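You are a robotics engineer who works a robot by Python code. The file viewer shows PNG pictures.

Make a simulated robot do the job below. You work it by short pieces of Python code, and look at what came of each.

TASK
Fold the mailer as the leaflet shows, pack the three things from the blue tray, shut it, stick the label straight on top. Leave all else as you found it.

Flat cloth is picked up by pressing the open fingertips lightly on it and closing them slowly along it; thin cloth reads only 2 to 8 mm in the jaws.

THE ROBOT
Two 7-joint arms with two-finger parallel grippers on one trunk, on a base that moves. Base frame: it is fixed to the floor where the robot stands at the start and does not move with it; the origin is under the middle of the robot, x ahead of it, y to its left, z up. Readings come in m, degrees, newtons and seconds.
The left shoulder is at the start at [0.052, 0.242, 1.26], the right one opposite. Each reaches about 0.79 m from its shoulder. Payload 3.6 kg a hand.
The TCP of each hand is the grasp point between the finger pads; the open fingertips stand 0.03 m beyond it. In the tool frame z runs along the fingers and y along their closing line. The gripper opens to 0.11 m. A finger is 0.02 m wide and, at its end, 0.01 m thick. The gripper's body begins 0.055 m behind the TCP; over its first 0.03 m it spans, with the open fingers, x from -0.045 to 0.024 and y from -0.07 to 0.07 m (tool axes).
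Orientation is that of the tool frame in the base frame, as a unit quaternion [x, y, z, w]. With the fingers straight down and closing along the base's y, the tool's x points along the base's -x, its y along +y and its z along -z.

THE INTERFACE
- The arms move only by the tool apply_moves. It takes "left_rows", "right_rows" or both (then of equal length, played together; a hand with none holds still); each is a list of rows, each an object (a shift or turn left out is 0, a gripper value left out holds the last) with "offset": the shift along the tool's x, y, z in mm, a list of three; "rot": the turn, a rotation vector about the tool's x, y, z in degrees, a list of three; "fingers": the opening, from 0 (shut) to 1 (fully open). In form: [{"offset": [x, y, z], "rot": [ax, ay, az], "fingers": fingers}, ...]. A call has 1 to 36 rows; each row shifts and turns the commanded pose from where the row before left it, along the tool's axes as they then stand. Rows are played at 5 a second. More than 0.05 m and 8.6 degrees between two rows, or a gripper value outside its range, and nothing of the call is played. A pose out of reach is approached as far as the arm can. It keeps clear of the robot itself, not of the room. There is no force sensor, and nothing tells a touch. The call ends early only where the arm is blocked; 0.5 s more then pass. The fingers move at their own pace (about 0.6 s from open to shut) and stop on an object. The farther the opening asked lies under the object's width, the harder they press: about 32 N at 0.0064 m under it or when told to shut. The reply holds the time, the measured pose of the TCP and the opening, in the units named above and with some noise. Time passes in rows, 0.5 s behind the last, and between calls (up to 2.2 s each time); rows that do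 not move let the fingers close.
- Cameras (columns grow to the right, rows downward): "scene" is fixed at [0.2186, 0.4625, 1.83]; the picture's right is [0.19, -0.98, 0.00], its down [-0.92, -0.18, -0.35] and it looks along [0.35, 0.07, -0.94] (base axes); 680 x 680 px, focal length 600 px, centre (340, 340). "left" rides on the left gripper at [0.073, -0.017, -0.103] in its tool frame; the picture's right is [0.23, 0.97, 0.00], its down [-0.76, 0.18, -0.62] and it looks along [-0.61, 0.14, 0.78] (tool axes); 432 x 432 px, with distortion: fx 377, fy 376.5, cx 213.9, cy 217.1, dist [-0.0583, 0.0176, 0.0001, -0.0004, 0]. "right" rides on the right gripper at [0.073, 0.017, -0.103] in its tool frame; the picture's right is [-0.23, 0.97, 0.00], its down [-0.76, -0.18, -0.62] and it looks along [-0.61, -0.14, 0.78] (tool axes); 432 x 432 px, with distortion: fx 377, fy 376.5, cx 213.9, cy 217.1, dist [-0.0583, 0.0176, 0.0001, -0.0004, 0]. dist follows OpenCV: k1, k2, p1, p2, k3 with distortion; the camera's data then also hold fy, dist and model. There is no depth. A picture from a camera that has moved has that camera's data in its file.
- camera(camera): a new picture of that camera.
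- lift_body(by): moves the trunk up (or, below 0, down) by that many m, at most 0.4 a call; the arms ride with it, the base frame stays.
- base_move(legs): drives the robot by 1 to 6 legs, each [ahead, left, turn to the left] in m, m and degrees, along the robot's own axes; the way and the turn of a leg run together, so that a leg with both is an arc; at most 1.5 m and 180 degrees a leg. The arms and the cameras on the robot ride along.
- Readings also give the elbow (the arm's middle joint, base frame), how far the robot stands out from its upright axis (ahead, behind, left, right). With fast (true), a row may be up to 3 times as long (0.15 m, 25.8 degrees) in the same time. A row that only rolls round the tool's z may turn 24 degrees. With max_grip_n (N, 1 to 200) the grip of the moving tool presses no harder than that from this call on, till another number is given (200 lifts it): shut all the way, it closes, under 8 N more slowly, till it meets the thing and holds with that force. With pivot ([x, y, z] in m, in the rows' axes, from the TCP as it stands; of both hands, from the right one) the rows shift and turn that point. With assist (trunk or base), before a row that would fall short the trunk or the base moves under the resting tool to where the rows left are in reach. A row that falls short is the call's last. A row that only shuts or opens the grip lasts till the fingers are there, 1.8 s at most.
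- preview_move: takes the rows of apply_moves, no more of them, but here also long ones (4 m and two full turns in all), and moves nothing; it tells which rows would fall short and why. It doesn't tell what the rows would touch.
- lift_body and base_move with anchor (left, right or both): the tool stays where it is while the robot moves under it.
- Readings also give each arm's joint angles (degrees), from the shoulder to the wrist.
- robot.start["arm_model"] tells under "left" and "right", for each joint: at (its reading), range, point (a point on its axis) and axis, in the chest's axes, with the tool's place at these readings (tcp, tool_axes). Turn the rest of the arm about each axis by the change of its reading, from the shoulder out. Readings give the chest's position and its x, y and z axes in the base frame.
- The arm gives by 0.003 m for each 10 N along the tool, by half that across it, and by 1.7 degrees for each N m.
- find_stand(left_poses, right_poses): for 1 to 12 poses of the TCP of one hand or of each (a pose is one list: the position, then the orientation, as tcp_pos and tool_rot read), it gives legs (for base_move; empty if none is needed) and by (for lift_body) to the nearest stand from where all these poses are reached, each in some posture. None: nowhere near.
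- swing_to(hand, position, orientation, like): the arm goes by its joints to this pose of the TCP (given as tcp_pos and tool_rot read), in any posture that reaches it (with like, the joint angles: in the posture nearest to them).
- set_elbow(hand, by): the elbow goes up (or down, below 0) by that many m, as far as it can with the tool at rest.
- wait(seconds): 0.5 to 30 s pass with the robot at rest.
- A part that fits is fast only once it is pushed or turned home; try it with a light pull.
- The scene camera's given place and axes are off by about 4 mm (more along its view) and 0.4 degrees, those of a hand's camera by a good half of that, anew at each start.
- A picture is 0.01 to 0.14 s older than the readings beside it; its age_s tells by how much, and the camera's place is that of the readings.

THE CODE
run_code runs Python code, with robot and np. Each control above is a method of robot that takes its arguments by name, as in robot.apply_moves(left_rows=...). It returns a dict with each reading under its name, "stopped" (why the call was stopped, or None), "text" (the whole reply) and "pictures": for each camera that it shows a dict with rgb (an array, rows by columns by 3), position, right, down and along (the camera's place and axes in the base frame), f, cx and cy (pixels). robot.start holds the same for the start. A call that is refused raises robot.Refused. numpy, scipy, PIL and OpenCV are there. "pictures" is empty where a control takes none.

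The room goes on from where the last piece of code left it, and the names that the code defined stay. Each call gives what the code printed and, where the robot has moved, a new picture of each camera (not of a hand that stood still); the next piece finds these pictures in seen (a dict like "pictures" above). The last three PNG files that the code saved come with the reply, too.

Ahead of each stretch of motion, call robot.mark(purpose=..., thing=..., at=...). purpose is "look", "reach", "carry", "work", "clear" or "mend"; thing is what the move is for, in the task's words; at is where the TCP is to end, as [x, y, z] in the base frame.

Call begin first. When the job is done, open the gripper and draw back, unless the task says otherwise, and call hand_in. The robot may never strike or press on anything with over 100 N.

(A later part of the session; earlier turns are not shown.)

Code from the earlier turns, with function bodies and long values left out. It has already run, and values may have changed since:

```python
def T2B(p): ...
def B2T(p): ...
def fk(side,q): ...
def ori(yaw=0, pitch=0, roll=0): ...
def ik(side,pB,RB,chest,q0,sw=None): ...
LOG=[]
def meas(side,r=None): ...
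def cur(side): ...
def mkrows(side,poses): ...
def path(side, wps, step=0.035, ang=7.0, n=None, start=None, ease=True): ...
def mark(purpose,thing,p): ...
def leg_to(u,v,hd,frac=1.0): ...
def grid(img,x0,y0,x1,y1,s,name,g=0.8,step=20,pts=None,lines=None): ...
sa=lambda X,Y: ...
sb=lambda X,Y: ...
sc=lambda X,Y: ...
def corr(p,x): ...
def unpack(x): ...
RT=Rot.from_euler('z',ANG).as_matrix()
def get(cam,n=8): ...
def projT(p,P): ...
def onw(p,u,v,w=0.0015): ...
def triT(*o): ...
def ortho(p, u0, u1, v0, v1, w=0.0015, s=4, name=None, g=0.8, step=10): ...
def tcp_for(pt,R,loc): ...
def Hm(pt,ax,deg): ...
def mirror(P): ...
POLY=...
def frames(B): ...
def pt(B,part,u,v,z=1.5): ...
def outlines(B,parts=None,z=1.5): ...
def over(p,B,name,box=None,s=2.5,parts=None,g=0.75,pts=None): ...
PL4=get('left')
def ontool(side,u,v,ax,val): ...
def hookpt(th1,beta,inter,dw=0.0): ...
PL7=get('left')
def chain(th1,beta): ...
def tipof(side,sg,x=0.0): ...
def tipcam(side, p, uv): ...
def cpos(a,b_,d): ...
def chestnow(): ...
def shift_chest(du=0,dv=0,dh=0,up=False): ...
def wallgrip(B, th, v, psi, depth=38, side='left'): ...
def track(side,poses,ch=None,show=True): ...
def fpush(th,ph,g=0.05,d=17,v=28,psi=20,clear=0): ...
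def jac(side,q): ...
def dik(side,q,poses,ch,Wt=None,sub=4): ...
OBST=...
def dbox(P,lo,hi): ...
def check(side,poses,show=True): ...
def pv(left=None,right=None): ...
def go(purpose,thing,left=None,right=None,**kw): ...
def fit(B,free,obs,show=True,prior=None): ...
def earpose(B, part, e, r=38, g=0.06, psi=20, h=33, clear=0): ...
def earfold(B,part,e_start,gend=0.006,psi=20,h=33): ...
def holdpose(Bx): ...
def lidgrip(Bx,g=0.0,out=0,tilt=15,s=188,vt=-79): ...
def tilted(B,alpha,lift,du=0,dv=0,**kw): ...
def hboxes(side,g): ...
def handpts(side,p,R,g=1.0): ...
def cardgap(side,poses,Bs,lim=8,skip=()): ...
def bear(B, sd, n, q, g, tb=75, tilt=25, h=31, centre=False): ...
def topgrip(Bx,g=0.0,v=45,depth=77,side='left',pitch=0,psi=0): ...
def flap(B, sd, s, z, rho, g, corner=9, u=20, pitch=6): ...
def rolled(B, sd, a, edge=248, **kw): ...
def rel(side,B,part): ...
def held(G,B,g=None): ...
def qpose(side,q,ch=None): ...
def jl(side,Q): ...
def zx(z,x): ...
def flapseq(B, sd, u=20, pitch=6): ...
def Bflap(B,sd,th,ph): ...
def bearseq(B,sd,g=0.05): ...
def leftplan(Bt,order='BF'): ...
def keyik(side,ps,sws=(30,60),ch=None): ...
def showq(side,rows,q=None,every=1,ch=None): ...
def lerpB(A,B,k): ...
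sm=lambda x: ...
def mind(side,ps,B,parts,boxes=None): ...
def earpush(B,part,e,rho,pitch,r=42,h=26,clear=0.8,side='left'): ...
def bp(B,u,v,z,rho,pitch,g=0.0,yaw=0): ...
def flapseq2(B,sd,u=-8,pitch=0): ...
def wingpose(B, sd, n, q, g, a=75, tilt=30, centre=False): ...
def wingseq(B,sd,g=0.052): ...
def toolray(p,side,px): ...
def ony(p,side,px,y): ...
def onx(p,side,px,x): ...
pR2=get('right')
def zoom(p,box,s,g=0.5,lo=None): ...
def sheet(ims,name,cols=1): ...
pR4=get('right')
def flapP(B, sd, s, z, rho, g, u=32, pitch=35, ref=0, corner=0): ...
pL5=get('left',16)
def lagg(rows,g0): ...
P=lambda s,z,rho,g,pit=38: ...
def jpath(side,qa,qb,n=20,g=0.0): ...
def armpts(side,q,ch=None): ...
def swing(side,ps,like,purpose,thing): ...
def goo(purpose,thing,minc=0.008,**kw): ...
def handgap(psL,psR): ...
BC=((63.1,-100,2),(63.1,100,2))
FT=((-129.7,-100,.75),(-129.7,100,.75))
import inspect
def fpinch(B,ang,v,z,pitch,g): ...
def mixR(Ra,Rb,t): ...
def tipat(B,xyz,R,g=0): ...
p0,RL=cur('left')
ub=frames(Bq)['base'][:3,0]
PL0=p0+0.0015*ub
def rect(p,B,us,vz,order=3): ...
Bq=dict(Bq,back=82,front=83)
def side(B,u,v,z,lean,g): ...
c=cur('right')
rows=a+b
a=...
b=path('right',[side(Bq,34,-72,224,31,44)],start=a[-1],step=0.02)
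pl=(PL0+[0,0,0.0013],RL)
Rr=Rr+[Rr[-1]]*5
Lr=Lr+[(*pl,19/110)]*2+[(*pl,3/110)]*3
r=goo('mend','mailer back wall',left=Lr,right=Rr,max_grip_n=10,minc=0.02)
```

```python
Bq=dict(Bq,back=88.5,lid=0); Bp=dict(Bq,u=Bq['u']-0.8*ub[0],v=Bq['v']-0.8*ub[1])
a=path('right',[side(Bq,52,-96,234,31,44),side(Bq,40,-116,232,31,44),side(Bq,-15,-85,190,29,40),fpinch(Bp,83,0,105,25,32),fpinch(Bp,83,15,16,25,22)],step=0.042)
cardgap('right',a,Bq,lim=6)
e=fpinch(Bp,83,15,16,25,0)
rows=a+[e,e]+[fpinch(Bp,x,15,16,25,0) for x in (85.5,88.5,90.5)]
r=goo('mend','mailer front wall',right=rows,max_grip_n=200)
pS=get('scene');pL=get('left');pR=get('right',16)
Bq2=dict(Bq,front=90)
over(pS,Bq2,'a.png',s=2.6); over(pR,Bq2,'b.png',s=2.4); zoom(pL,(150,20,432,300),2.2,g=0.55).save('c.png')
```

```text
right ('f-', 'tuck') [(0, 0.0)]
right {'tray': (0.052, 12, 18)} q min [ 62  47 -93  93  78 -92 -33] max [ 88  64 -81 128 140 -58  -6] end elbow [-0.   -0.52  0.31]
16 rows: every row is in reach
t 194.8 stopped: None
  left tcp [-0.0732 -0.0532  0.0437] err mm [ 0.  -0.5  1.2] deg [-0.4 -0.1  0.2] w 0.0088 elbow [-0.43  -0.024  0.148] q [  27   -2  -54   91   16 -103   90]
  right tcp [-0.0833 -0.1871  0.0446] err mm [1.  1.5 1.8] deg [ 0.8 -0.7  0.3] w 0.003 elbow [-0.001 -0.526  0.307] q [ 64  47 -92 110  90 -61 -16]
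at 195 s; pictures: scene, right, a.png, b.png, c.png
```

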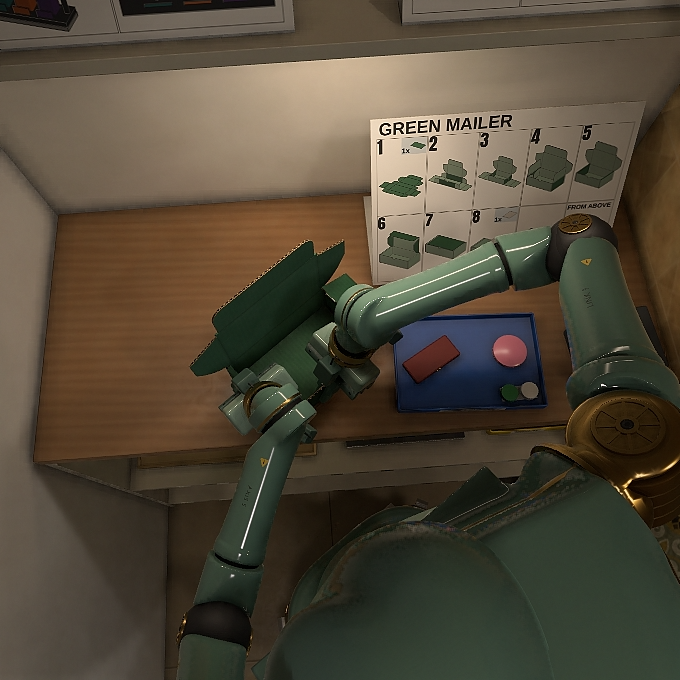

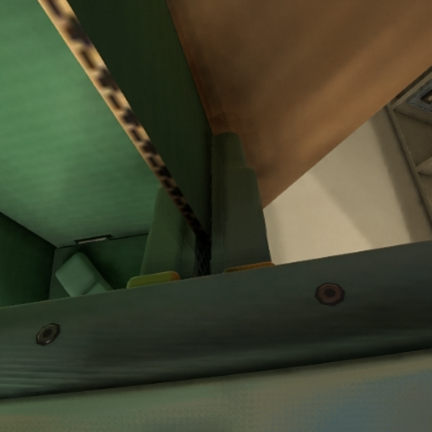

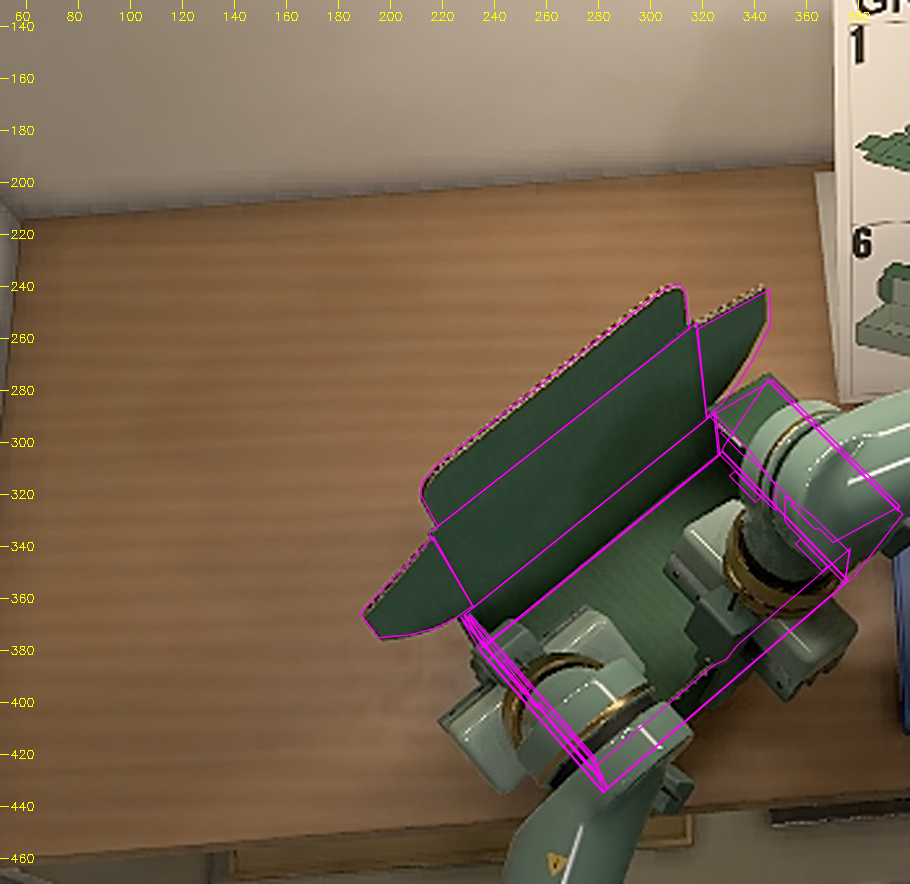

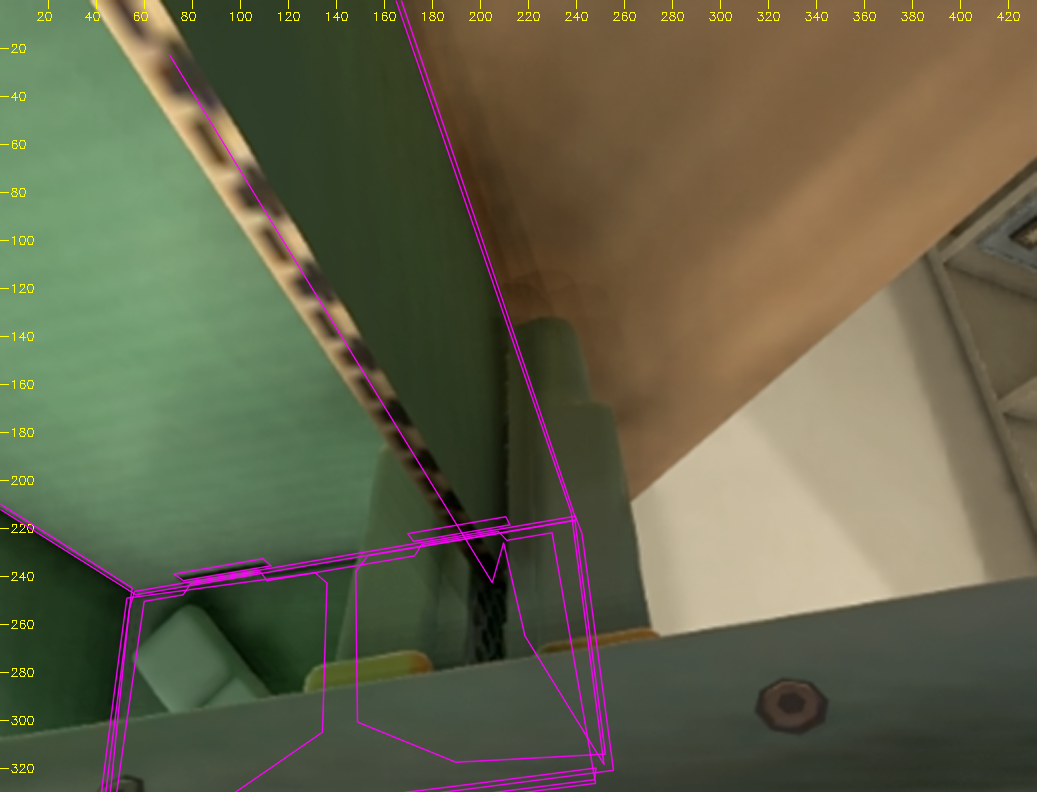

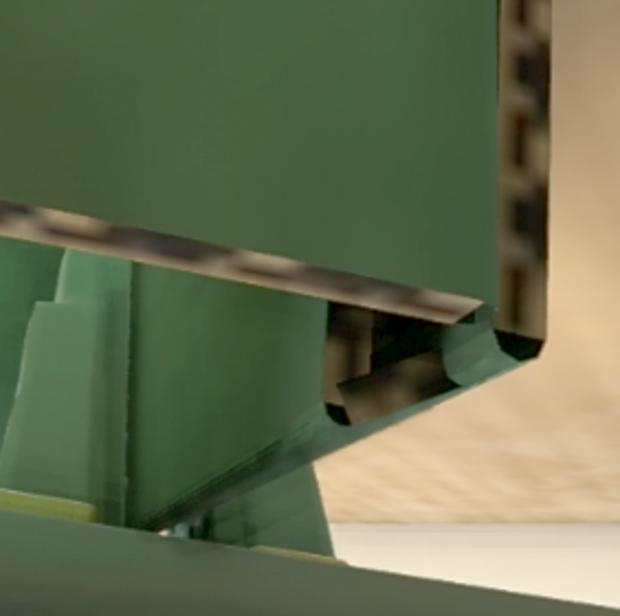

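```python
Bq=dict(Bq,front=88.5)
FP=lambda s,z,rho,g,**k: flapP(Bq,-1,s,z,rho,g,**dict(dict(u=36,pitch=38,ref=1),**k))
c=cur('right'); pre=FP(158,38,48,96); pp=FP(185,72,46,96,u=10)
up=fpinch(Bq,90,0,92,27,34)
mid=tipat(Bq,(-40,-85,135),mixR(up[1],pp[1],0.55),0.6)
rows=[(c[0],c[1],26/110)]+path('right',[up,mid,pp,pre],start=(c[0],c[1],26/110),step=0.04)
print(len(rows)); check('right',rows); cardgap('right',rows,Bq,lim=9); q=showq('right',rows,every=3)
SR=[FP(*x) for x in [(152,34,48,96),(137,33,48,96),(121,32,46,90),(110.5,30,42,76),(110.2,27,36,62),(110.2,25,28,52),(110.2,23,19,41),(109.8,21,10,28),(109.5,19.5,4,18),(109.3,17,-0.5,9.3)]]
showq('right',SR,q=q,every=2)
for ps in rows[-1:]+SR: 
    hp,hr=handpts('right',ps[0],ps[1],ps[2]); print(round((dbox(hp,*OBST['tray'])-hr).min(),3),end=' ')
print(robot.preview_move(right_rows=mkrows('right',rows+SR)[0])['text'])
```

```text
21
right {'tray': (0.043, 20, 16), 'post': (0.029, 15, 5), 'leaf1': (0.034, 20, 12), 'leaf2': (0.023, 20, 12), 'leaf3': (0.053, 20, 20)} q min [ 52  47 -92 103  91 -66 -16] max [ 71  80 -82 121 130  -9   3] end elbow [-0.04 -0.64  0.34]
0 [-0.084 -0.189  0.043] [ 64.  47. -92. 109.  91. -61. -16.] sw 88 E [-0.   -0.52  0.31]
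3 [-0.073 -0.203  0.121] [ 71.  55. -89. 118. 102. -66. -14.] sw 89 E [ 0.   -0.56  0.35]
6 [-0.052 -0.227  0.141] [ 69.  65. -86. 120. 107. -56. -10.] sw 92 E [-0.02 -0.61  0.36]
9 [-0.026 -0.252  0.152] [ 66.  73. -84. 120. 112. -45.  -8.] sw 95 E [-0.04 -0.65  0.37]
12 [ 0.003 -0.269  0.153] [ 62.  78. -84. 119. 117. -34.  -6.] sw 100 E [-0.05 -0.67  0.38]
15 [ 0.043 -0.283  0.145] [ 59.  80. -83. 114. 125. -23.  -4.] sw 103 E [-0.06 -0.68  0.38]
18 [ 0.073 -0.289  0.126] [ 57.  79. -86. 111. 127. -10.   3.] sw 106 E [-0.06 -0.67  0.37]
20 [ 0.079 -0.253  0.092] [ 52.  70. -82. 103. 130.  -9.  -2.] sw 102 E [-0.04 -0.64  0.34]
0 [ 0.075 -0.248  0.088] [ 53.  69. -84. 103. 129.  -8.  -2.] sw 103 E [-0.04 -0.64  0.34]
2 [ 0.056 -0.224  0.084] [  77.   64. -115.  106.  125.    7.    1.] sw 113 E [-0.01 -0.6   0.37]
4 [ 0.051 -0.217  0.068] [  95.   53. -141.  109.  139.   22.  -15.] sw 127 E [ 0.01 -0.55  0.41]
6 [ 0.05  -0.215  0.057] [ 106.   35. -158.  112.  155.   40.  -30.] sw 144 E [ 0.03 -0.46  0.45]
8 [ 0.051 -0.217  0.049] [ 109.   20. -165.  113.  168.   51.  -39.] sw 155 E [ 0.01 -0.38  0.47]
9 [ 0.052 -0.219  0.045] [ 109.   16. -166.  112.  172.   53.  -41.] sw 158 E [ 0.   -0.36  0.47]
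0.043 0.037 0.032 0.029 0.026 0.025 0.028 0.033 0.039 0.036 0.033 right hand would fall short: row 29, 30, 31 (row 29: joint 3, 5 at its end (1 is at the shoulder); short by 0.004 m and 9.0 degrees; another posture of the arm reaches the last pose; with assist the robot looks for a place from which the rows are in reach)
at 195 s; pictures: scene
```

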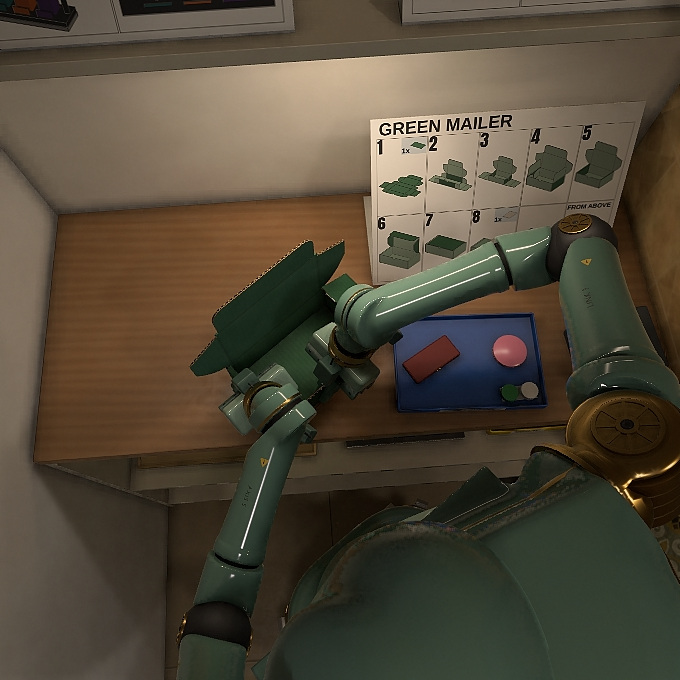

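```python
print(robot.start['arm_model']['right'] if False else [ (j['range']) for j in robot.start['arm_model']['right']['joints']] if 'joints' in robot.start['arm_model']['right'] else robot.start['arm_model']['right'])
for nm,ps in (('pinch',cur('right')),('pre',pre),('mid',SR[5]),('end',SR[-1])):
    print(nm); keyik('right',ps,sws=(10,30,50,70,90))
```

```text
{'at': [92.0, -3.66, -100.12, 77.52, -119.7, 95.4, -127.24], 'range': [[-66.0, 170.0], [-23.0, 147.0], [-147.0, 147.0], [2.0, 144.0], [-164.0, 164.0], [-164.0, 164.0], [-172.0, 172.0]], 'point': [[0.0198, -0.1739, 0.0001], [0.0198, -0.2419, 0.0001], [0.1131, -0.2359, 0.0034], [0.3293, -0.1933, 0.0058], [0.3728, -0.108, -0.0074], [0.4042, 0.0825, -0.0398], [0.4091, 0.0825, -0.0946]], 'axis': [[0.0, -1.0, -0.0002], [0.035, 0.0002, -0.9994], [0.9973, 0.0639, 0.035], [-0.0457, 0.1751, 0.9835], [0.1602, 0.9731, -0.1658], [-0.6419, 0.5244, -0.5594], [0.089, 0.0002, -0.996]], 'slides': [False, False, False, False, False, False, False], 'tcp': [0.4211, 0.0826, -0.2291], 'tool_axes': [[-0.996, 0.0004, -0.0891], [0.0003, 1.0, 0.0002], [0.089, 0.0002, -0.996]]}
pinch
    sw 10 [([12, 8, -12, 109, 87, -136, -17], -0.46)]
    sw 30 [([17, 22, -26, 109, 88, -118, -16], -0.51), ([20, 27, -31, 109, -164, 112, 92], -0.52)]
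    sw 50 [([27, 35, -43, 109, 89, -99, -16], -0.53), ([27, 35, -43, 109, -151, 99, 104], -0.53)]
    sw 70 [([44, 44, -66, 109, 90, -79, -16], -0.54), ([43, 44, -66, 109, -135, 80, 119], -0.54)]
    sw 90 [([65, 47, -94, 109, 91, -60, -16], -0.52), ([65, 47, -94, 109, -121, 60, 132], -0.52)]
pre
    sw 10 [([8, 10, 19, 103, 88, -95, 30], -0.49)]
    sw 30 [([4, 25, 7, 103, 91, -76, 30], -0.56)]
    sw 50 [([4, 40, -6, 103, 93, -57, 30], -0.61)]
    sw 70 [([10, 54, -23, 103, 97, -39, 28], -0.64), ([10, 54, -24, 103, -103, 38, -172], -0.65)]
    sw 90 [([28, 66, -53, 103, 106, -20, 20], -0.65), ([53, 70, -84, 103, -53, 9, 172], -0.64), ([28, 66, -52, 103, -84, 20, -170], -0.65)]
mid
    sw 10 [([5, 8, 5, 110, 60, -86, 31], -0.49)]
    sw 30 [([5, 24, -7, 110, 61, -73, 40], -0.55), ([6, 31, -13, 110, -157, 67, -172], -0.57)]
    sw 50 [([10, 39, -22, 110, 58, -60, 51], -0.59), ([10, 39, -22, 110, -154, 60, -161], -0.6)]
    sw 70 [([21, 52, -42, 110, 52, -46, 65], -0.62), ([22, 52, -43, 110, -152, 46, -139], -0.62)]
    sw 90 [([45, 60, -74, 110, 40, -35, 85], -0.61), ([46, 61, -75, 110, -158, 35, -112], -0.61)]
end
    sw 10 [([5, 8, -7, 112, 29, -87, 33], -0.48)]
    sw 30 [([9, 23, -20, 112, 33, -85, 50], -0.53)]
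    sw 50 [([18, 37, -37, 112, 35, -81, 66], -0.57)]
    sw 70 [([34, 48, -60, 112, 37, -76, 82], -0.57)]
    sw 90 [([58, 52, -90, 112, 36, -70, 99], -0.56)]
at 195 s; pictures: none, as the robot has not moved
```

```python
up=fpinch(Bq,90,-25,118,28,96)
rows=[(c[0],c[1],26/110)]+path('right',[fpinch(Bq,90,0,75,26,60),up],start=(c[0],c[1],26/110),step=0.04)
cardgap('right',rows,Bq,lim=9); psL=(*cur('left')[:2],0.08); print([handgap(psL,r_)[0] for r_ in rows])
qa=showq('right',rows,every=9)
pp=FP(176,66,46,96,u=14); ch=chestnow()
qb,e_,P_,s_=ik('right',T2B(pp[0]),RT@pp[1],ch,np.array([6,45,-12,105,95,-50,30.]),58); print(qb.round(0),e_,s_)
J=jpath('right',qa,qb,n=16,g=96/110); cardgap('right',J,Bq,lim=20)
def jcheck(side,qa,qb,g,n=16):
    ch=chestnow(); best={}
    for i,k in enumerate(np.linspace(0,1,n+1)):
        q=qa+(qb-qa)*k; ps=qpose(side,q); P=np.array([B2T(x) for x in fk(side,q)[2]@ch[1].T+ch[0]]); pts=np.vstack([np.linspace(P[1],P[3],6),np.linspace(P[3],P[5],6)[1:]]); rad=np.r_[np.full(6,0.07),0.055,0.045,0.045,0.05,0.065]
        hp,hr=handpts(side,np.array(ps[0]),ps[1],g); pts=np.vstack([pts,hp]); rad=np.r_[rad,hr]
        for k_,(lo,hi) in OBST.items():
            dd=dbox(pts,lo,hi)-rad; j=dd.argmin()
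            if dd[j]<best.get(k_,(9,))[0]: best[k_]=(round(float(dd[j]),3),i,int(j))
    print({k:v for k,v in best.items() if v[0]<0.07})
jcheck('right',qa,qb,96/110); print([x[0].round(3) for x in J[::4]])
showq('right',path('right',[pre],start=pp)+SR,q=qb,every=3)
```

```text
[20, 22, 28, 36, 49, 57]
0 [-0.084 -0.189  0.043] [ 64.  47. -92. 109.  91. -61. -16.] sw 88 E [-0.   -0.52  0.31]
5 [-0.059 -0.221  0.144] [ 74.  59. -88. 120. 108. -68. -19.] sw 90 E [-0.   -0.58  0.36]
[ -1.  47.  -3. 110.  94. -56.  34.] 5.97843926833394e-05 58.03779258302544
   right ('f-', 'lid') [(9, 17.9), (10, 14.9), (11, 13.2), (12, 13.3)]
   right ('F-', 'lid') [(10, 19.7), (11, 19.9)]
   right ('f-', 'innR') [(12, 6.5), (13, 7.2), (14, 9.7), (15, 12.2)]
   right ('f-', 'wingR') [(12, 14.7), (13, 15.4)]
   right ('f-', 'outR') [(15, 18.3)]
   right ('f-', 'spR') [(15, 12.2)]
{'printer': (0.069, 16, 5), 'tray': (0.067, 16, 16), 'post': (0.056, 16, 5), 'leaf1': (0.062, 16, 16), 'leaf2': (0.034, 16, 12), 'leaf3': (0.061, 16, 20)}
[array([-0.059, -0.221,  0.144]), array([-0.055, -0.184,  0.153]), array([-0.029, -0.174,  0.158]), array([ 0.018, -0.203,  0.147]), array([ 0.071, -0.279,  0.12 ])]
0 [ 0.074 -0.271  0.111] [  1.  45.  -5. 108.  94. -55.  33.] sw 56 E [-0.15 -0.64  0.21]
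3 [ 0.075 -0.248  0.088] [  5.  41.  -8. 103.  92. -55.  30.] sw 52 E [-0.15 -0.62  0.19]
6 [ 0.051 -0.217  0.076] [  6.  36. -13. 108.  76. -56.  40.] sw 47 E [-0.16 -0.6   0.17]
9 [ 0.05  -0.215  0.057] [  9.  32. -19. 112.  50. -71.  51.] sw 41 E [-0.16 -0.57  0.16]
12 [ 0.052 -0.219  0.045] [ 11.  28. -25. 112.  34. -84.  55.] sw 36 E [-0.16 -0.55  0.15]
at 195 s; pictures: none, as the robot has not moved
```

```python
for sw,ppa in ((76,(172,72,46,96)),(72,(172,72,46,96))):
    pp=FP(*ppa,u=5)
    qb,e_,P_,s_=ik('right',T2B(pp[0]),RT@pp[1],ch,np.array([10,55,-25,105,97,-40,30.]),sw); print(qb.round(0),round(s_))
    J=jpath('right',qa,qb,n=16,g=96/110); cardgap('right',J,Bq,lim=20); jcheck('right',qa,qb,96/110)
    showq('right',path('right',[pre],start=pp)+SR,q=qb,every=3)
```

```text
[  1.  61. -15. 113.  94. -38.  34.] 76
   right ('f-', 'innR') [(9, 19.4), (10, 8.6), (11, 0.0), (12, 2.6), (13, 5.6), (14, 9.6), (15, 14.1)]
   right ('F-', 'innR') [(9, 19.9), (10, 19.2)]
   right ('f-', 'spR') [(14, 17.5), (15, 14.1)]
   right ('f-', 'outR') [(15, 19.7)]
{'post': (0.026, 16, 5), 'leaf2': (0.045, 16, 12)}
0 [ 0.067 -0.272  0.115] [  4.  58. -17. 110.  95. -39.  32.] sw 73 E [-0.12 -0.67  0.26]
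3 [ 0.075 -0.248  0.088] [  9.  51. -21. 103.  95. -41.  29.] sw 67 E [-0.12 -0.64  0.23]
6 [ 0.051 -0.217  0.076] [ 11.  47. -25. 108.  74. -44.  44.] sw 60 E [-0.12 -0.62  0.21]
9 [ 0.05  -0.215  0.057] [ 13.  41. -29. 112.  49. -64.  59.] sw 53 E [-0.13 -0.59  0.19]
12 [ 0.052 -0.219  0.045] [ 16.  36. -34. 112.  35. -82.  64.] sw 47 E [-0.13 -0.56  0.17]
[ -1.  58. -12. 113.  94. -42.  35.] 72
   right ('f-', 'innR') [(10, 14.3), (11, 2.6), (12, 3.0), (13, 5.9), (14, 9.6), (15, 13.9)]
   right ('F-', 'innR') [(10, 19.7)]
   right ('f-', 'outR') [(15, 19.8)]
   right ('f-', 'spR') [(15, 13.9)]
{'post': (0.029, 16, 5), 'leaf2': (0.045, 16, 12)}
0 [ 0.067 -0.272  0.115] [  2.  55. -14. 110.  94. -43.  33.] sw 69 E [-0.13 -0.66  0.24]
3 [ 0.075 -0.248  0.088] [  7.  49. -18. 103.  94. -44.  29.] sw 63 E [-0.13 -0.63  0.22]
6 [ 0.051 -0.217  0.076] [  9.  44. -22. 108.  74. -47.  43.] sw 57 E [-0.13 -0.61  0.2 ]
9 [ 0.05  -0.215  0.057] [ 12.  39. -27. 112.  49. -66.  57.] sw 50 E [-0.14 -0.59  0.18]
12 [ 0.052 -0.219  0.045] [ 15.  34. -32. 112.  35. -82.  62.] sw 45 E [-0.14 -0.56  0.17]
at 195 s; pictures: none, as the robot has not moved
```

```python
pp=FP(176,98,46,96,u=0)
qb,e_,P_,s_=ik('right',T2B(pp[0]),RT@pp[1],ch,np.array([10,55,-25,105,97,-40,30.]),68); print(qb.round(0),round(s_))
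J=jpath('right',qa,qb,n=16,g=96/110); cardgap('right',J,Bq,lim=20); jcheck('right',qa,qb,96/110)
d=path('right',[FP(176,66,47,96,u=20),pre],start=pp); cardgap('right',d,Bq,lim=12)
showq('right',d+SR,q=qb,every=3); print([handgap(psL,r_)[0] for r_ in J[::2]])
```

```text
[ -3.  57.  -4. 117.  95. -49.  39.] 68
{'post': (0.026, 16, 5), 'leaf2': (0.063, 16, 12)}
0 [ 0.067 -0.286  0.141] [ -2.  55.  -5. 114.  96. -49.  36.] sw 67 E [-0.14 -0.67  0.25]
3 [ 0.079 -0.253  0.092] [  6.  46. -13. 103.  94. -50.  29.] sw 58 E [-0.14 -0.63  0.21]
6 [ 0.056 -0.224  0.084] [  7.  42. -16. 106.  83. -49.  37.] sw 54 E [-0.14 -0.61  0.19]
9 [ 0.05  -0.216  0.062] [  9.  38. -21. 110.  59. -61.  50.] sw 49 E [-0.15 -0.59  0.18]
12 [ 0.051 -0.217  0.049] [ 12.  32. -27. 113.  38. -80.  58.] sw 42 E [-0.15 -0.56  0.16]
13 [ 0.052 -0.219  0.045] [ 13.  31. -29. 112.  34. -83.  58.] sw 41 E [-0.15 -0.55  0.16]
[57, 41, 25, 19, 25, 38, 64, 101, 147]
at 195 s; pictures: none, as the robot has not moved
```

```python
up=fpinch(Bq,90,-45,122,28,96)
rows=[(c[0],c[1],26/110)]+path('right',[fpinch(Bq,90,-3,75,26,60),up],start=(c[0],c[1],26/110),step=0.04)
cardgap('right',rows,Bq,lim=9)
r=goo('reach','mailer right side wall',right=rows,at=[pre])
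qa=np.array(r['right_joint angles']); J=jpath('right',qa,qb,n=16,g=96/110); hg=min(handgap(psL,r_)[0] for r_ in J); print(hg); cardgap('right',J,Bq,lim=20)
if hg>20:
    r=swing('right',pp,qb,'reach','mailer right side wall')
    pS=get('scene');pL=get('left');pR=get('right')
    over(pS,Bq,'a.png',s=2.6); over(pR,Bq,'b.png',s=2.6); zoom(pL,(150,20,432,300),2.2,g=0.55).save('c.png')
```

```text
right {} q min [ 64  47 -92 109  91 -69 -22] max [ 74  62 -87 119 111 -61 -15] end elbow [-0.01 -0.59  0.37]
6 rows: every row is in reach
t 197.1 stopped: None
  left tcp [-0.0733 -0.0533  0.0438] err mm [-0.1 -0.6  1.3] deg [-0.1 -0.3  0.3] w 0.0086 elbow [-0.43  -0.024  0.148] q [  27   -2  -54   91   16 -103   90]
  right tcp [-0.046  -0.2362  0.1494] err mm [0.5 1.  1.4] deg [ 0.2 -0.1  0. ] w 0.0957 elbow [-0.004 -0.593  0.367] q [ 73  62 -87 120 110 -69 -22]
33
t 199.8 stopped: None
  left tcp [-0.0732 -0.0533  0.0437] err mm [-0.  -0.6  1.2] deg [-0.1 -0.3  0.3] w 0.0086 elbow [-0.43  -0.024  0.148] q [  27   -2  -54   91   16 -103   90]
  right tcp [ 0.0599 -0.288   0.1511] err mm [-0.  -0.1 -0.7] deg [-0.1  0.   0.1] w 0.0957 elbow [-0.132 -0.683  0.262] q [ -3  59  -5 117  95 -47  39]
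clock: 199.8
left_tcp_pos: [0.46, 0.6783, 0.8751]
left_tool_rot: [-0.425, 0.844, 0.151, 0.29]
left_width: 0.0086
left_joint angles: [26.7, -2.3, -54.4, 90.7, 15.9, -102.7, 89.6]
left_elbow: [0.108, 0.6109, 0.9796]
right_tcp_pos: [0.6511, 0.4878, 0.9825]
right_tool_rot: [-0.275, 0.835, 0.464, 0.102]
at 200 s; pictures: scene, right, a.png, b.png, c.png
```

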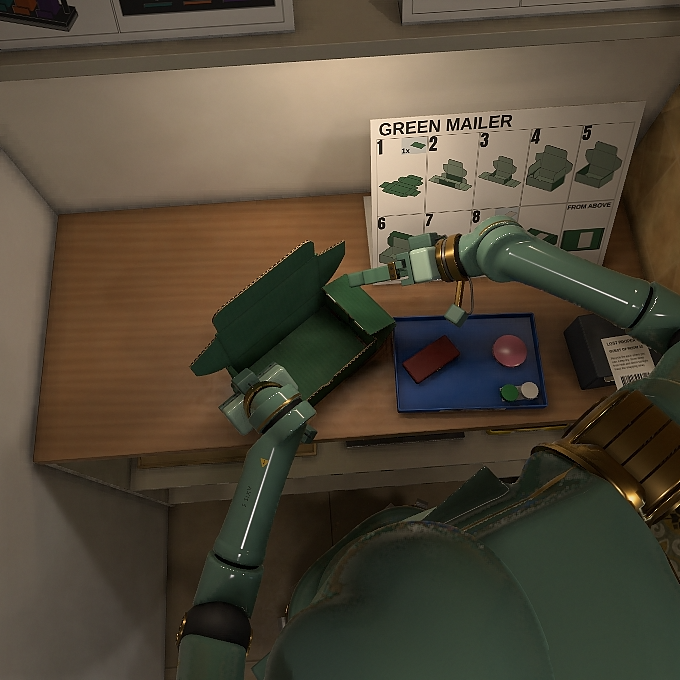

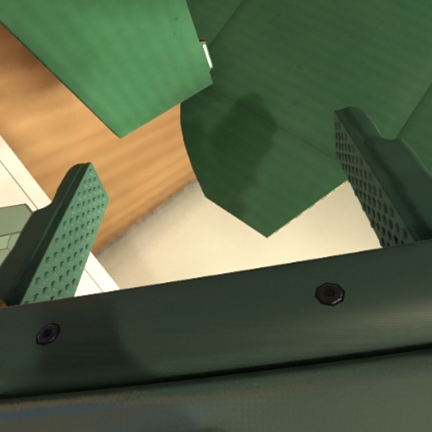

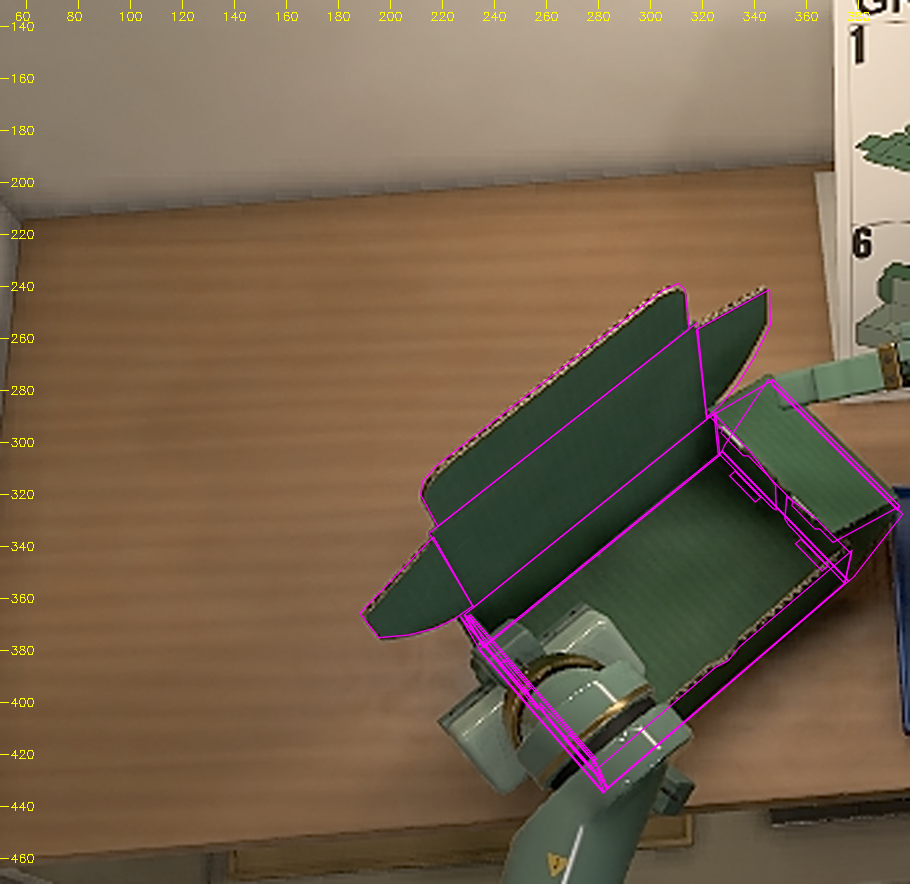

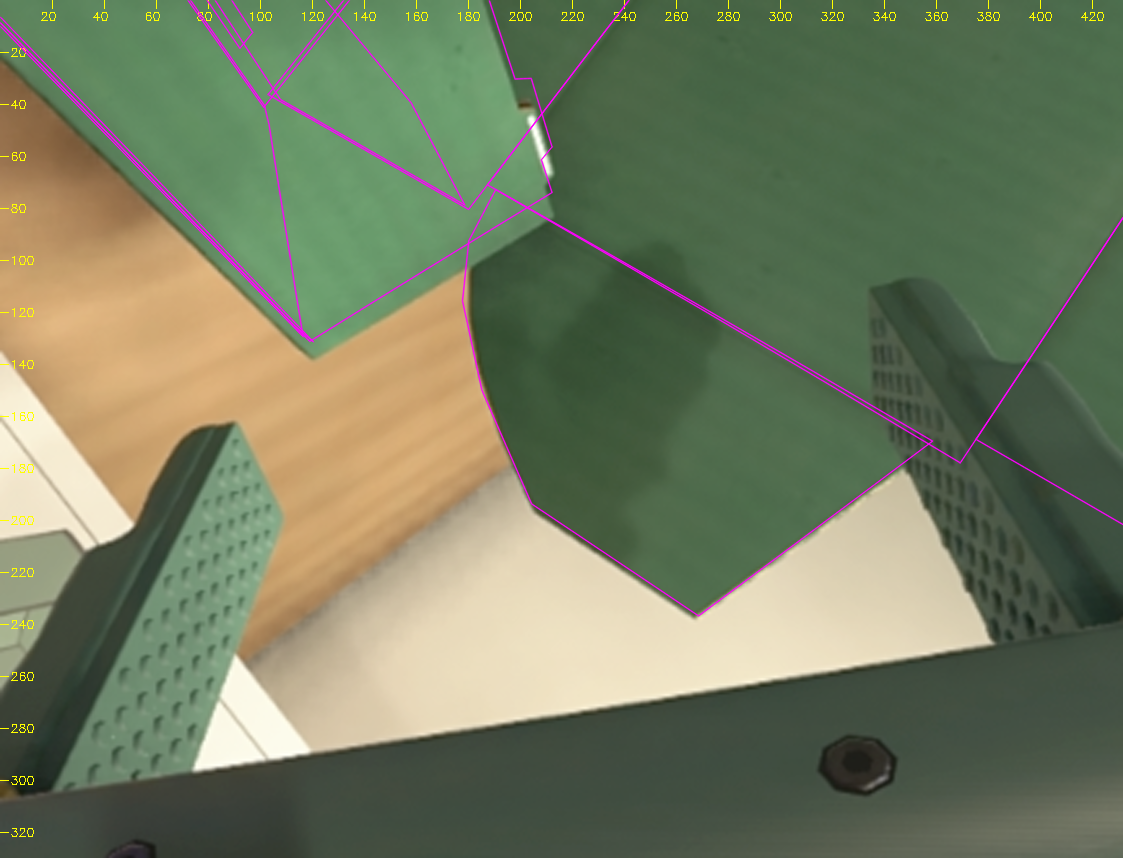

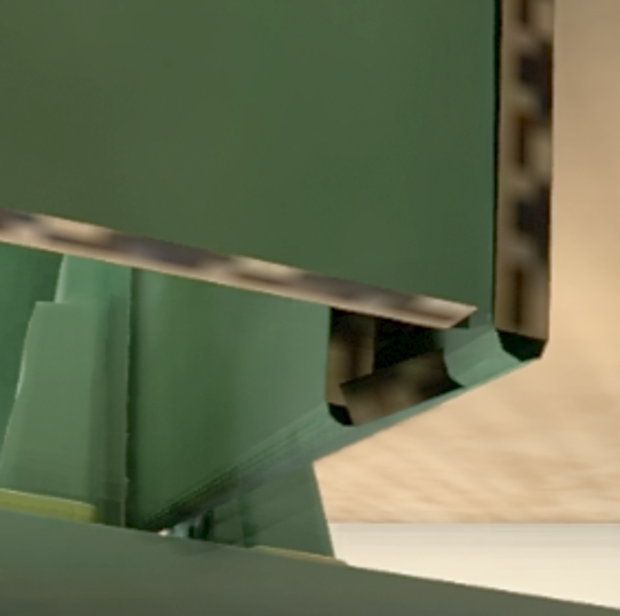

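```python
pS=get('scene',24)
zoom(pS,(305,262,405,372),9,g=0.4).save('a.png')
over(pS,Bq,'b.png',box=(305,262,405,372),s=9,g=0.4)
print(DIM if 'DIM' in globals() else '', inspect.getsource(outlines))
```

```text
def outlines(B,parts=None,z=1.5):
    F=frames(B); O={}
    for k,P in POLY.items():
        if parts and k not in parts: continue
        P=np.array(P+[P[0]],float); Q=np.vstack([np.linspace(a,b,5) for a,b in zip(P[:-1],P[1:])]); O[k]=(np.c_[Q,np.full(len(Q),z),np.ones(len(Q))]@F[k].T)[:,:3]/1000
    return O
at 200 s; pictures: a.png, b.png
```

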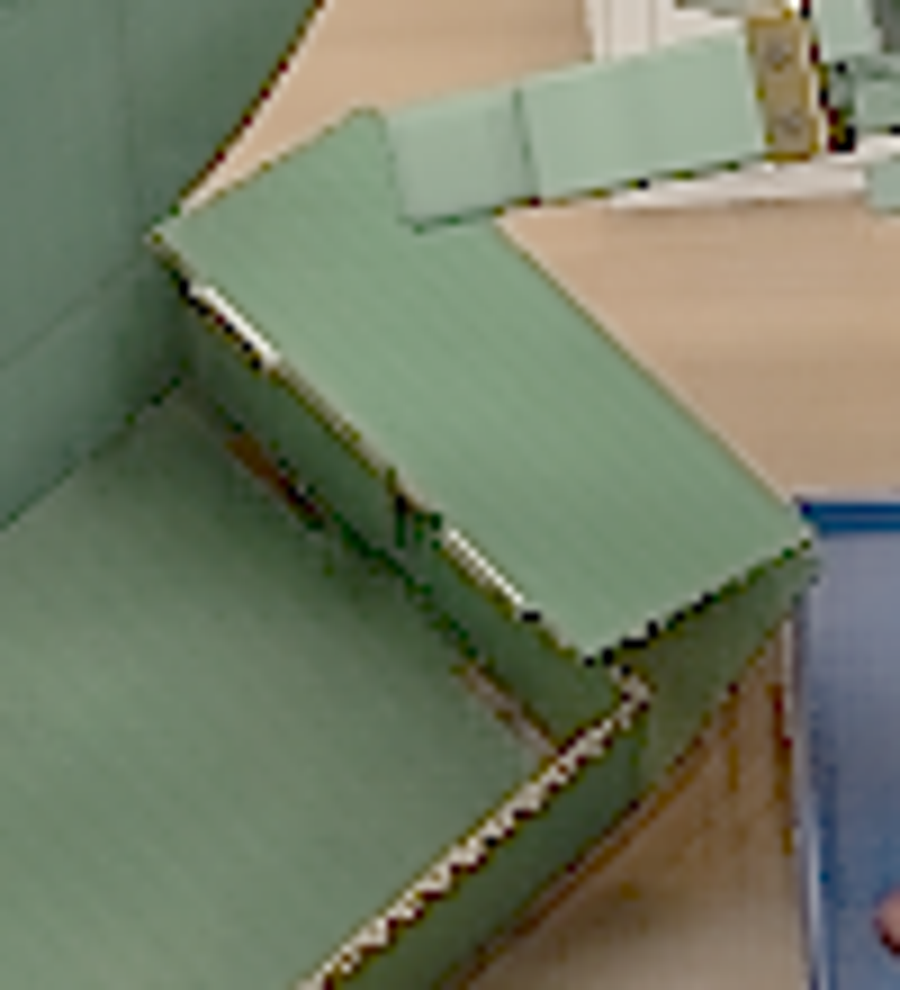

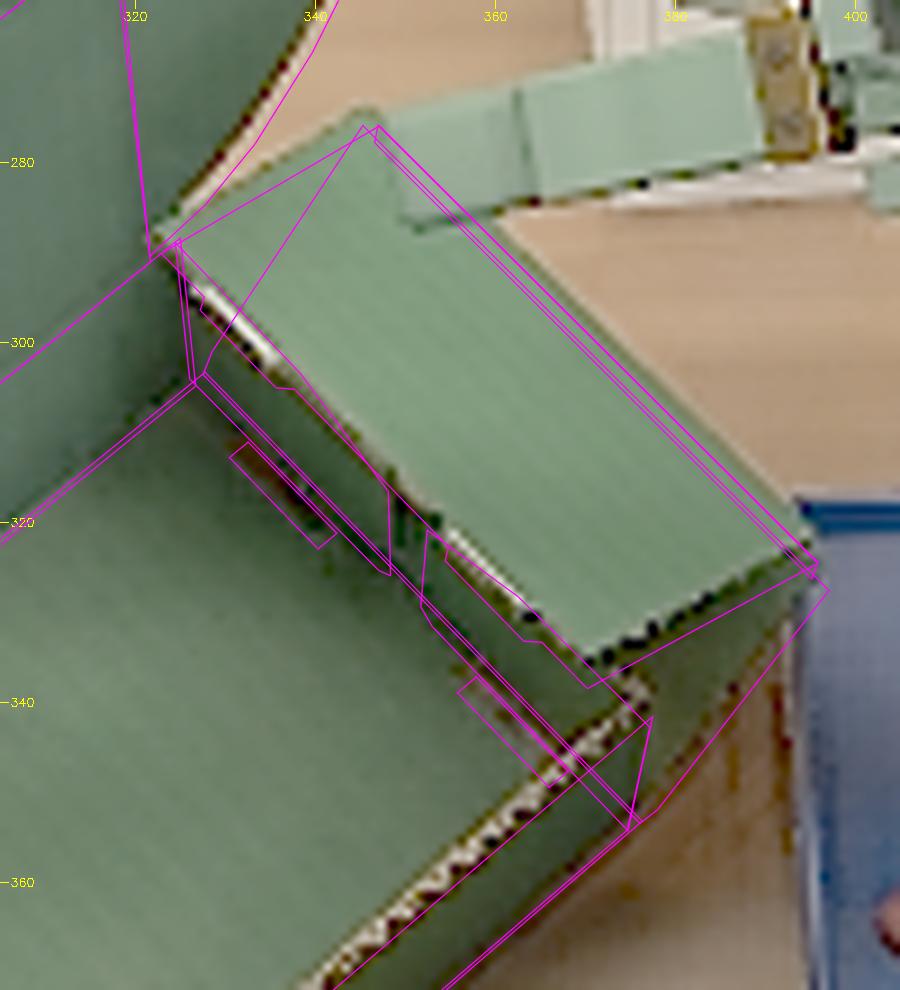

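```python
print(POLY['innR'],POLY['outR'],POLY['earBR'],POLY['wingR'])
ui=max(p_[0] for p_ in POLY['innR'])
obs=[(pS,'innR',(ui,-245,-0.6),(321.7,288.3)),(pS,'innR',(-ui,-245,-0.6),(370.3,335.2)),(pS,'innR',(ui,-180.2,-0.6),(345.5,274.3)),(pS,'innR',(-ui,-180.2,-0.6),(394.3,322)),
(pR,'innR',(ui,-245,-0.6),(212.5,83)),(pR,'innR',(ui,-180.2,-0.6),(120.5,137)),(pS,'base',BC,(305,320.6)),(pS,'base',BC,(322,306.7)),(pS,'front',FT,(345,365.5)),(pS,'front',FT,(372,342)),(pS,'base',((-65.5,-100,0),(-65.5,100,0)),(357.5,369.5)),
(pR,'wingR',(254,-154,2),(268,237.5)),(pS,'wingR',(254,-154,2),(344,240.5)),(pS,'wingL',(254,154,2),(188.5,366))]
B18=fit(Bq,['u','v','yaw','outR','innR','back','front','rol'],obs,prior={'u':0.3,'v':0.5,'yaw':0.5,'rol':0.5})
over(pS,B18,'a.png',s=2.8)
```

```text
[(-61.2, -180.7), (-58, -245), (-46, -245), (-44, -248), (-23, -248), (-21, -245), (21, -245), (23, -248), (44, -248), (46, -245), (58, -245), (61.2, -180.7)] [(-64.2, -107.7), (-65.3, -113), (-65.3, -174.5), (65.3, -174.5), (65.3, -113), (64.2, -107.7)] [(67.5, -104.5), (67.5, -161), (71, -164.5), (111.5, -164.5), (125.5, -140), (128, -104.5)] [(132.5, -97), (135, -111), (143, -124), (160, -139), (185, -154), (228, -154), (247, -97)]
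{'u': -32.53, 'v': -146.64, 'yaw': 39.34, 'outR': 46.74, 'innR': 69.3, 'back': 92.1, 'front': 90.42, 'rol': 2.0} res [-1.7 -1.8  1.3  0.6 -1.5  0.6 -0.3 -0.3  0.2 -0.3 -2.  -6.1 -0.2 -0.6  0.3 -0.3 -1.2 33.6 20.8  3.9 -4.3  1.  -0.2]
at 200 s; pictures: a.png
```

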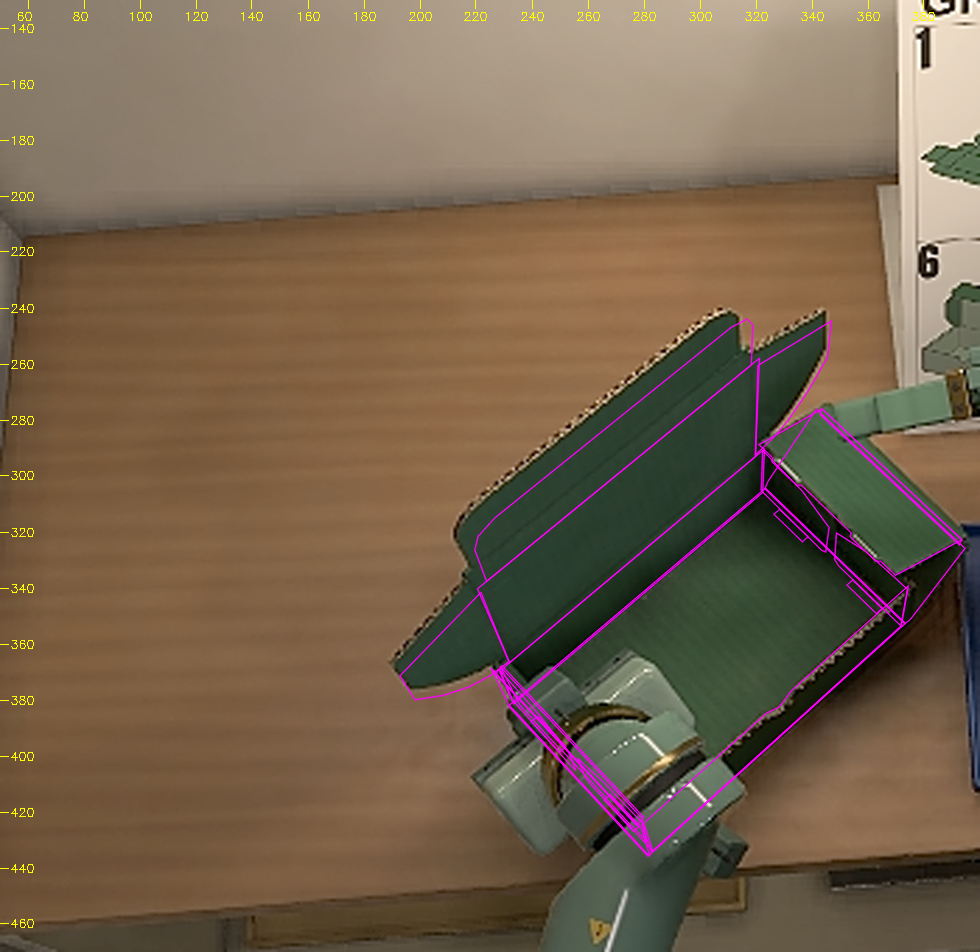

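```python
obs=[(pS,'innR',(59,-245,-0.6),(321.7,288.3)),(pS,'innR',(-59,-245,-0.6),(370.3,335.2)),(pS,'innR',(ui,-180.2,-0.6),(345.5,274.3)),(pS,'innR',(-ui,-180.2,-0.6),(394.3,322)),
(pR,'innR',(59,-245,-0.6),(212.5,83)),(pR,'innR',(ui,-180.2,-0.6),(120.5,137)),(pS,'base',BC,(305,320.6)),(pS,'base',BC,(322,306.7)),(pS,'front',FT,(345,365.5)),(pS,'front',FT,(372,342)),(pS,'base',((-65.5,-100,0),(-65.5,100,0)),(357.5,369.5)),
(pR,'wingR',(228,-154,2),(268,237.5)),(pS,'wingR',(228,-154,2),(344.3,241)),(pS,'wingL',(228,154,2),(189,366.5))]
B18=fit(Bq,['u','v','yaw','outR','innR','back','front','rol'],obs,prior={'u':0.3,'v':0.5,'yaw':0.5,'rol':1.5})
over(pS,B18,'a.png',s=2.8)
for Bx in (Bq,B18):
    Fi=np.linalg.inv(frames(Bx)['base']); pm,Rm_=meas('left'); print((Fi@np.r_[B2T(pm)*1000,1])[:3].round(1), (Fi[:3,:3]@RT.T@Rm_)[:,1].round(3), pt(Bx,'base',15,-104.4,0).round(4))
```

```text
{'u': -29.71, 'v': -149.95, 'yaw': 38.28, 'outR': 47.74, 'innR': 69.94, 'back': 88.99, 'front': 90.98, 'rol': 0.3} res [ 0.3 -1.2  0.6  0.4  0.8 -0.8  1.4 -0.7  0.9 -0.9 -0.3  0.1 -0.1 -0.3  0.1 -0.1 -0.9 -0.2 -0.7  0.4 -0.7 -0.2 -0.1]
[ 26.5 103.   44.7] [-0.011  1.     0.007] [ 0.0438 -0.2248 -0.0013]
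[ 25.7 103.1  44.3] [0.003 1.    0.003] [ 0.0467 -0.2226 -0.0017]
at 200 s; pictures: a.png
```

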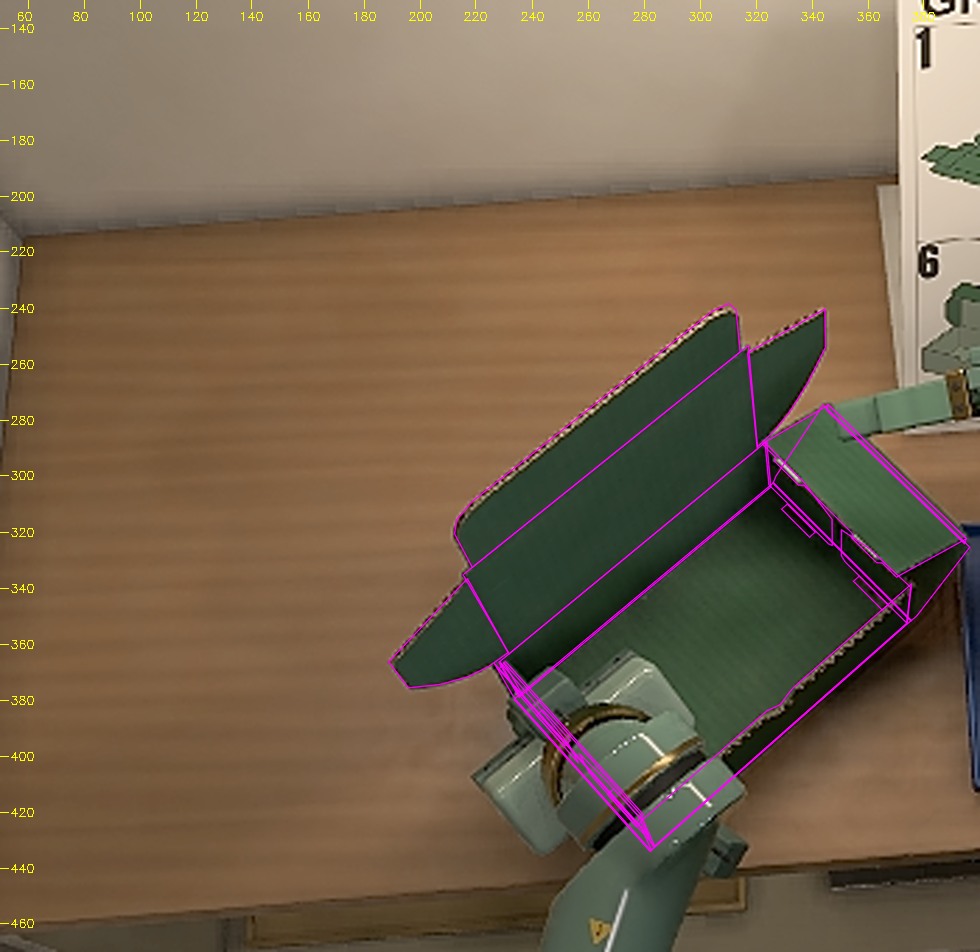

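```python
Bq=dict(B18,rol=0.0)
K_=[(152,34,48,96),(137,33,48,96),(121,32,46,90),(110.5,30,42,76),(110.2,27,36,62),(110.2,25,28,52),(110.2,23,19,41),(109.8,21,10,28),(109.5,19.5,4,18),(109.4,17.5,1,13),(109.3,15.5,0,9.6)]
SR=[FP(*x) for x in K_]
d=path('right',[FP(176,66,47,96,u=20),FP(160,40,48,96)],step=0.03)[:-1]
rows=d+lagg(SR,96/110)+[SR[-1]]
cardgap('right',d,Bq,lim=8); cardgap('right',SR,Bq,lim=8,skip=('innR','outR','spR','earFR','earBR'))
r=goo('work','mailer right side wall',right=rows)
if r:
    pS=get('scene');pL=get('left');pR=get('right',16)
    zoom(pR,(0,0,432,330),2.6,g=0.55).save('a.png'); zoom(pS,(170,220,420,440),4,g=0.55).save('b.png')
```

```text
right {'printer': (0.027, 15, 5), 'tray': (0.025, 7, 16), 'post': (0.031, 0, 5), 'table': (0.056, 7, 16), 'leaf1': (0.03, 4, 12), 'leaf2': (0.018, 2, 12), 'leaf3': (0.048, 2, 20)} q min [ -1  33 -30 102  35 -81  28] max [ 14  57  -7 114  98 -47  59] end elbow [-0.14 -0.56  0.17]
16 rows: every row is in reach
Traceback (most recent call last):
  File "code166", line 7, in <module>
    r=goo('work','mailer right side wall',right=rows)
  File "code125", line 10, in goo
    mark(purpose,thing,(kw.pop('at',None) or D.get('right') or D['left'])[-1][0]); return play(**D,**kw)
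                                                                                          ~~~~^^^^^^^^^^
  File "code12", line 30, in play
    r=robot.apply_moves(**args,**kw)
Refused: row 10 steps farther than a row can; nothing moved
at 200 s; pictures: scene
```

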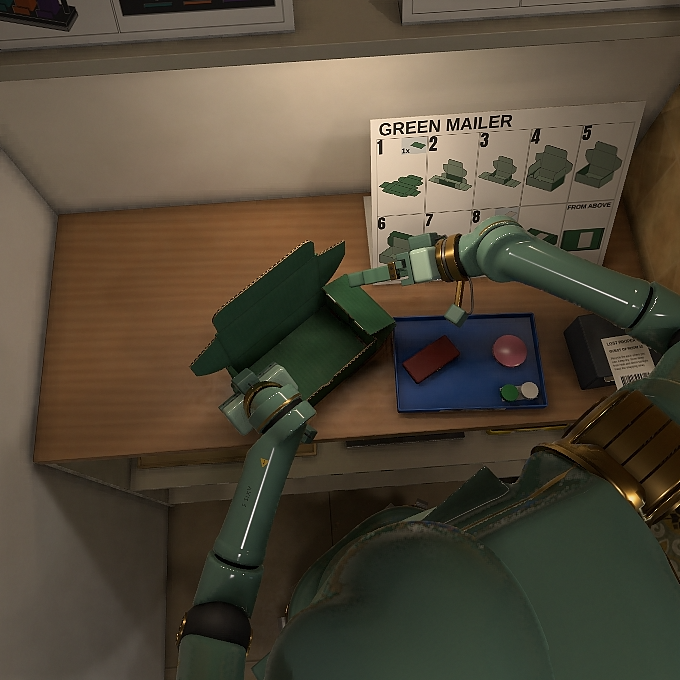

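```python
Ka=np.array(K_,float); ti=np.r_[0,1,2,3,np.linspace(3,10,10)[1:]]
SR=[FP(*[np.interp(t,np.arange(len(Ka)),Ka[:,j]) for j in range(4)]) for t in ti]
rows=d+lagg(SR,96/110)+[SR[-1]]
r=goo('work','mailer right side wall',right=rows)
if r:
    pS=get('scene');pL=get('left');pR=get('right',16)
    zoom(pR,(0,0,432,330),2.6,g=0.55).save('a.png'); zoom(pS,(170,220,420,440),4,g=0.55).save('b.png')
```

```text
right {'printer': (0.027, 17, 5), 'tray': (0.025, 7, 16), 'post': (0.031, 0, 5), 'table': (0.056, 7, 16), 'leaf1': (0.03, 4, 12), 'leaf2': (0.018, 2, 12), 'leaf3': (0.048, 2, 20)} q min [ -1  33 -30 102  35 -81  28] max [ 14  57  -7 114  98 -47  59] end elbow [-0.14 -0.56  0.17]
18 rows: every row is in reach
t 203.9 stopped: None
  left tcp [-0.0738 -0.0522  0.0438] err mm [-0.5  0.5  1.3] deg [-0.1 -0.4  0.2] w 0.0086 elbow [-0.433 -0.022  0.144] q [  27   -2  -54   91   16 -103   90]
  right tcp [ 0.0546 -0.2163  0.0449] err mm [-0.4 -0.   0.8] deg [-0.1  0.1 -0.1] w 0.0092 elbow [-0.138 -0.559  0.166] q [ 15  34 -31 112  36 -81  60]
at 204 s; pictures: scene, right, a.png, b.png
```

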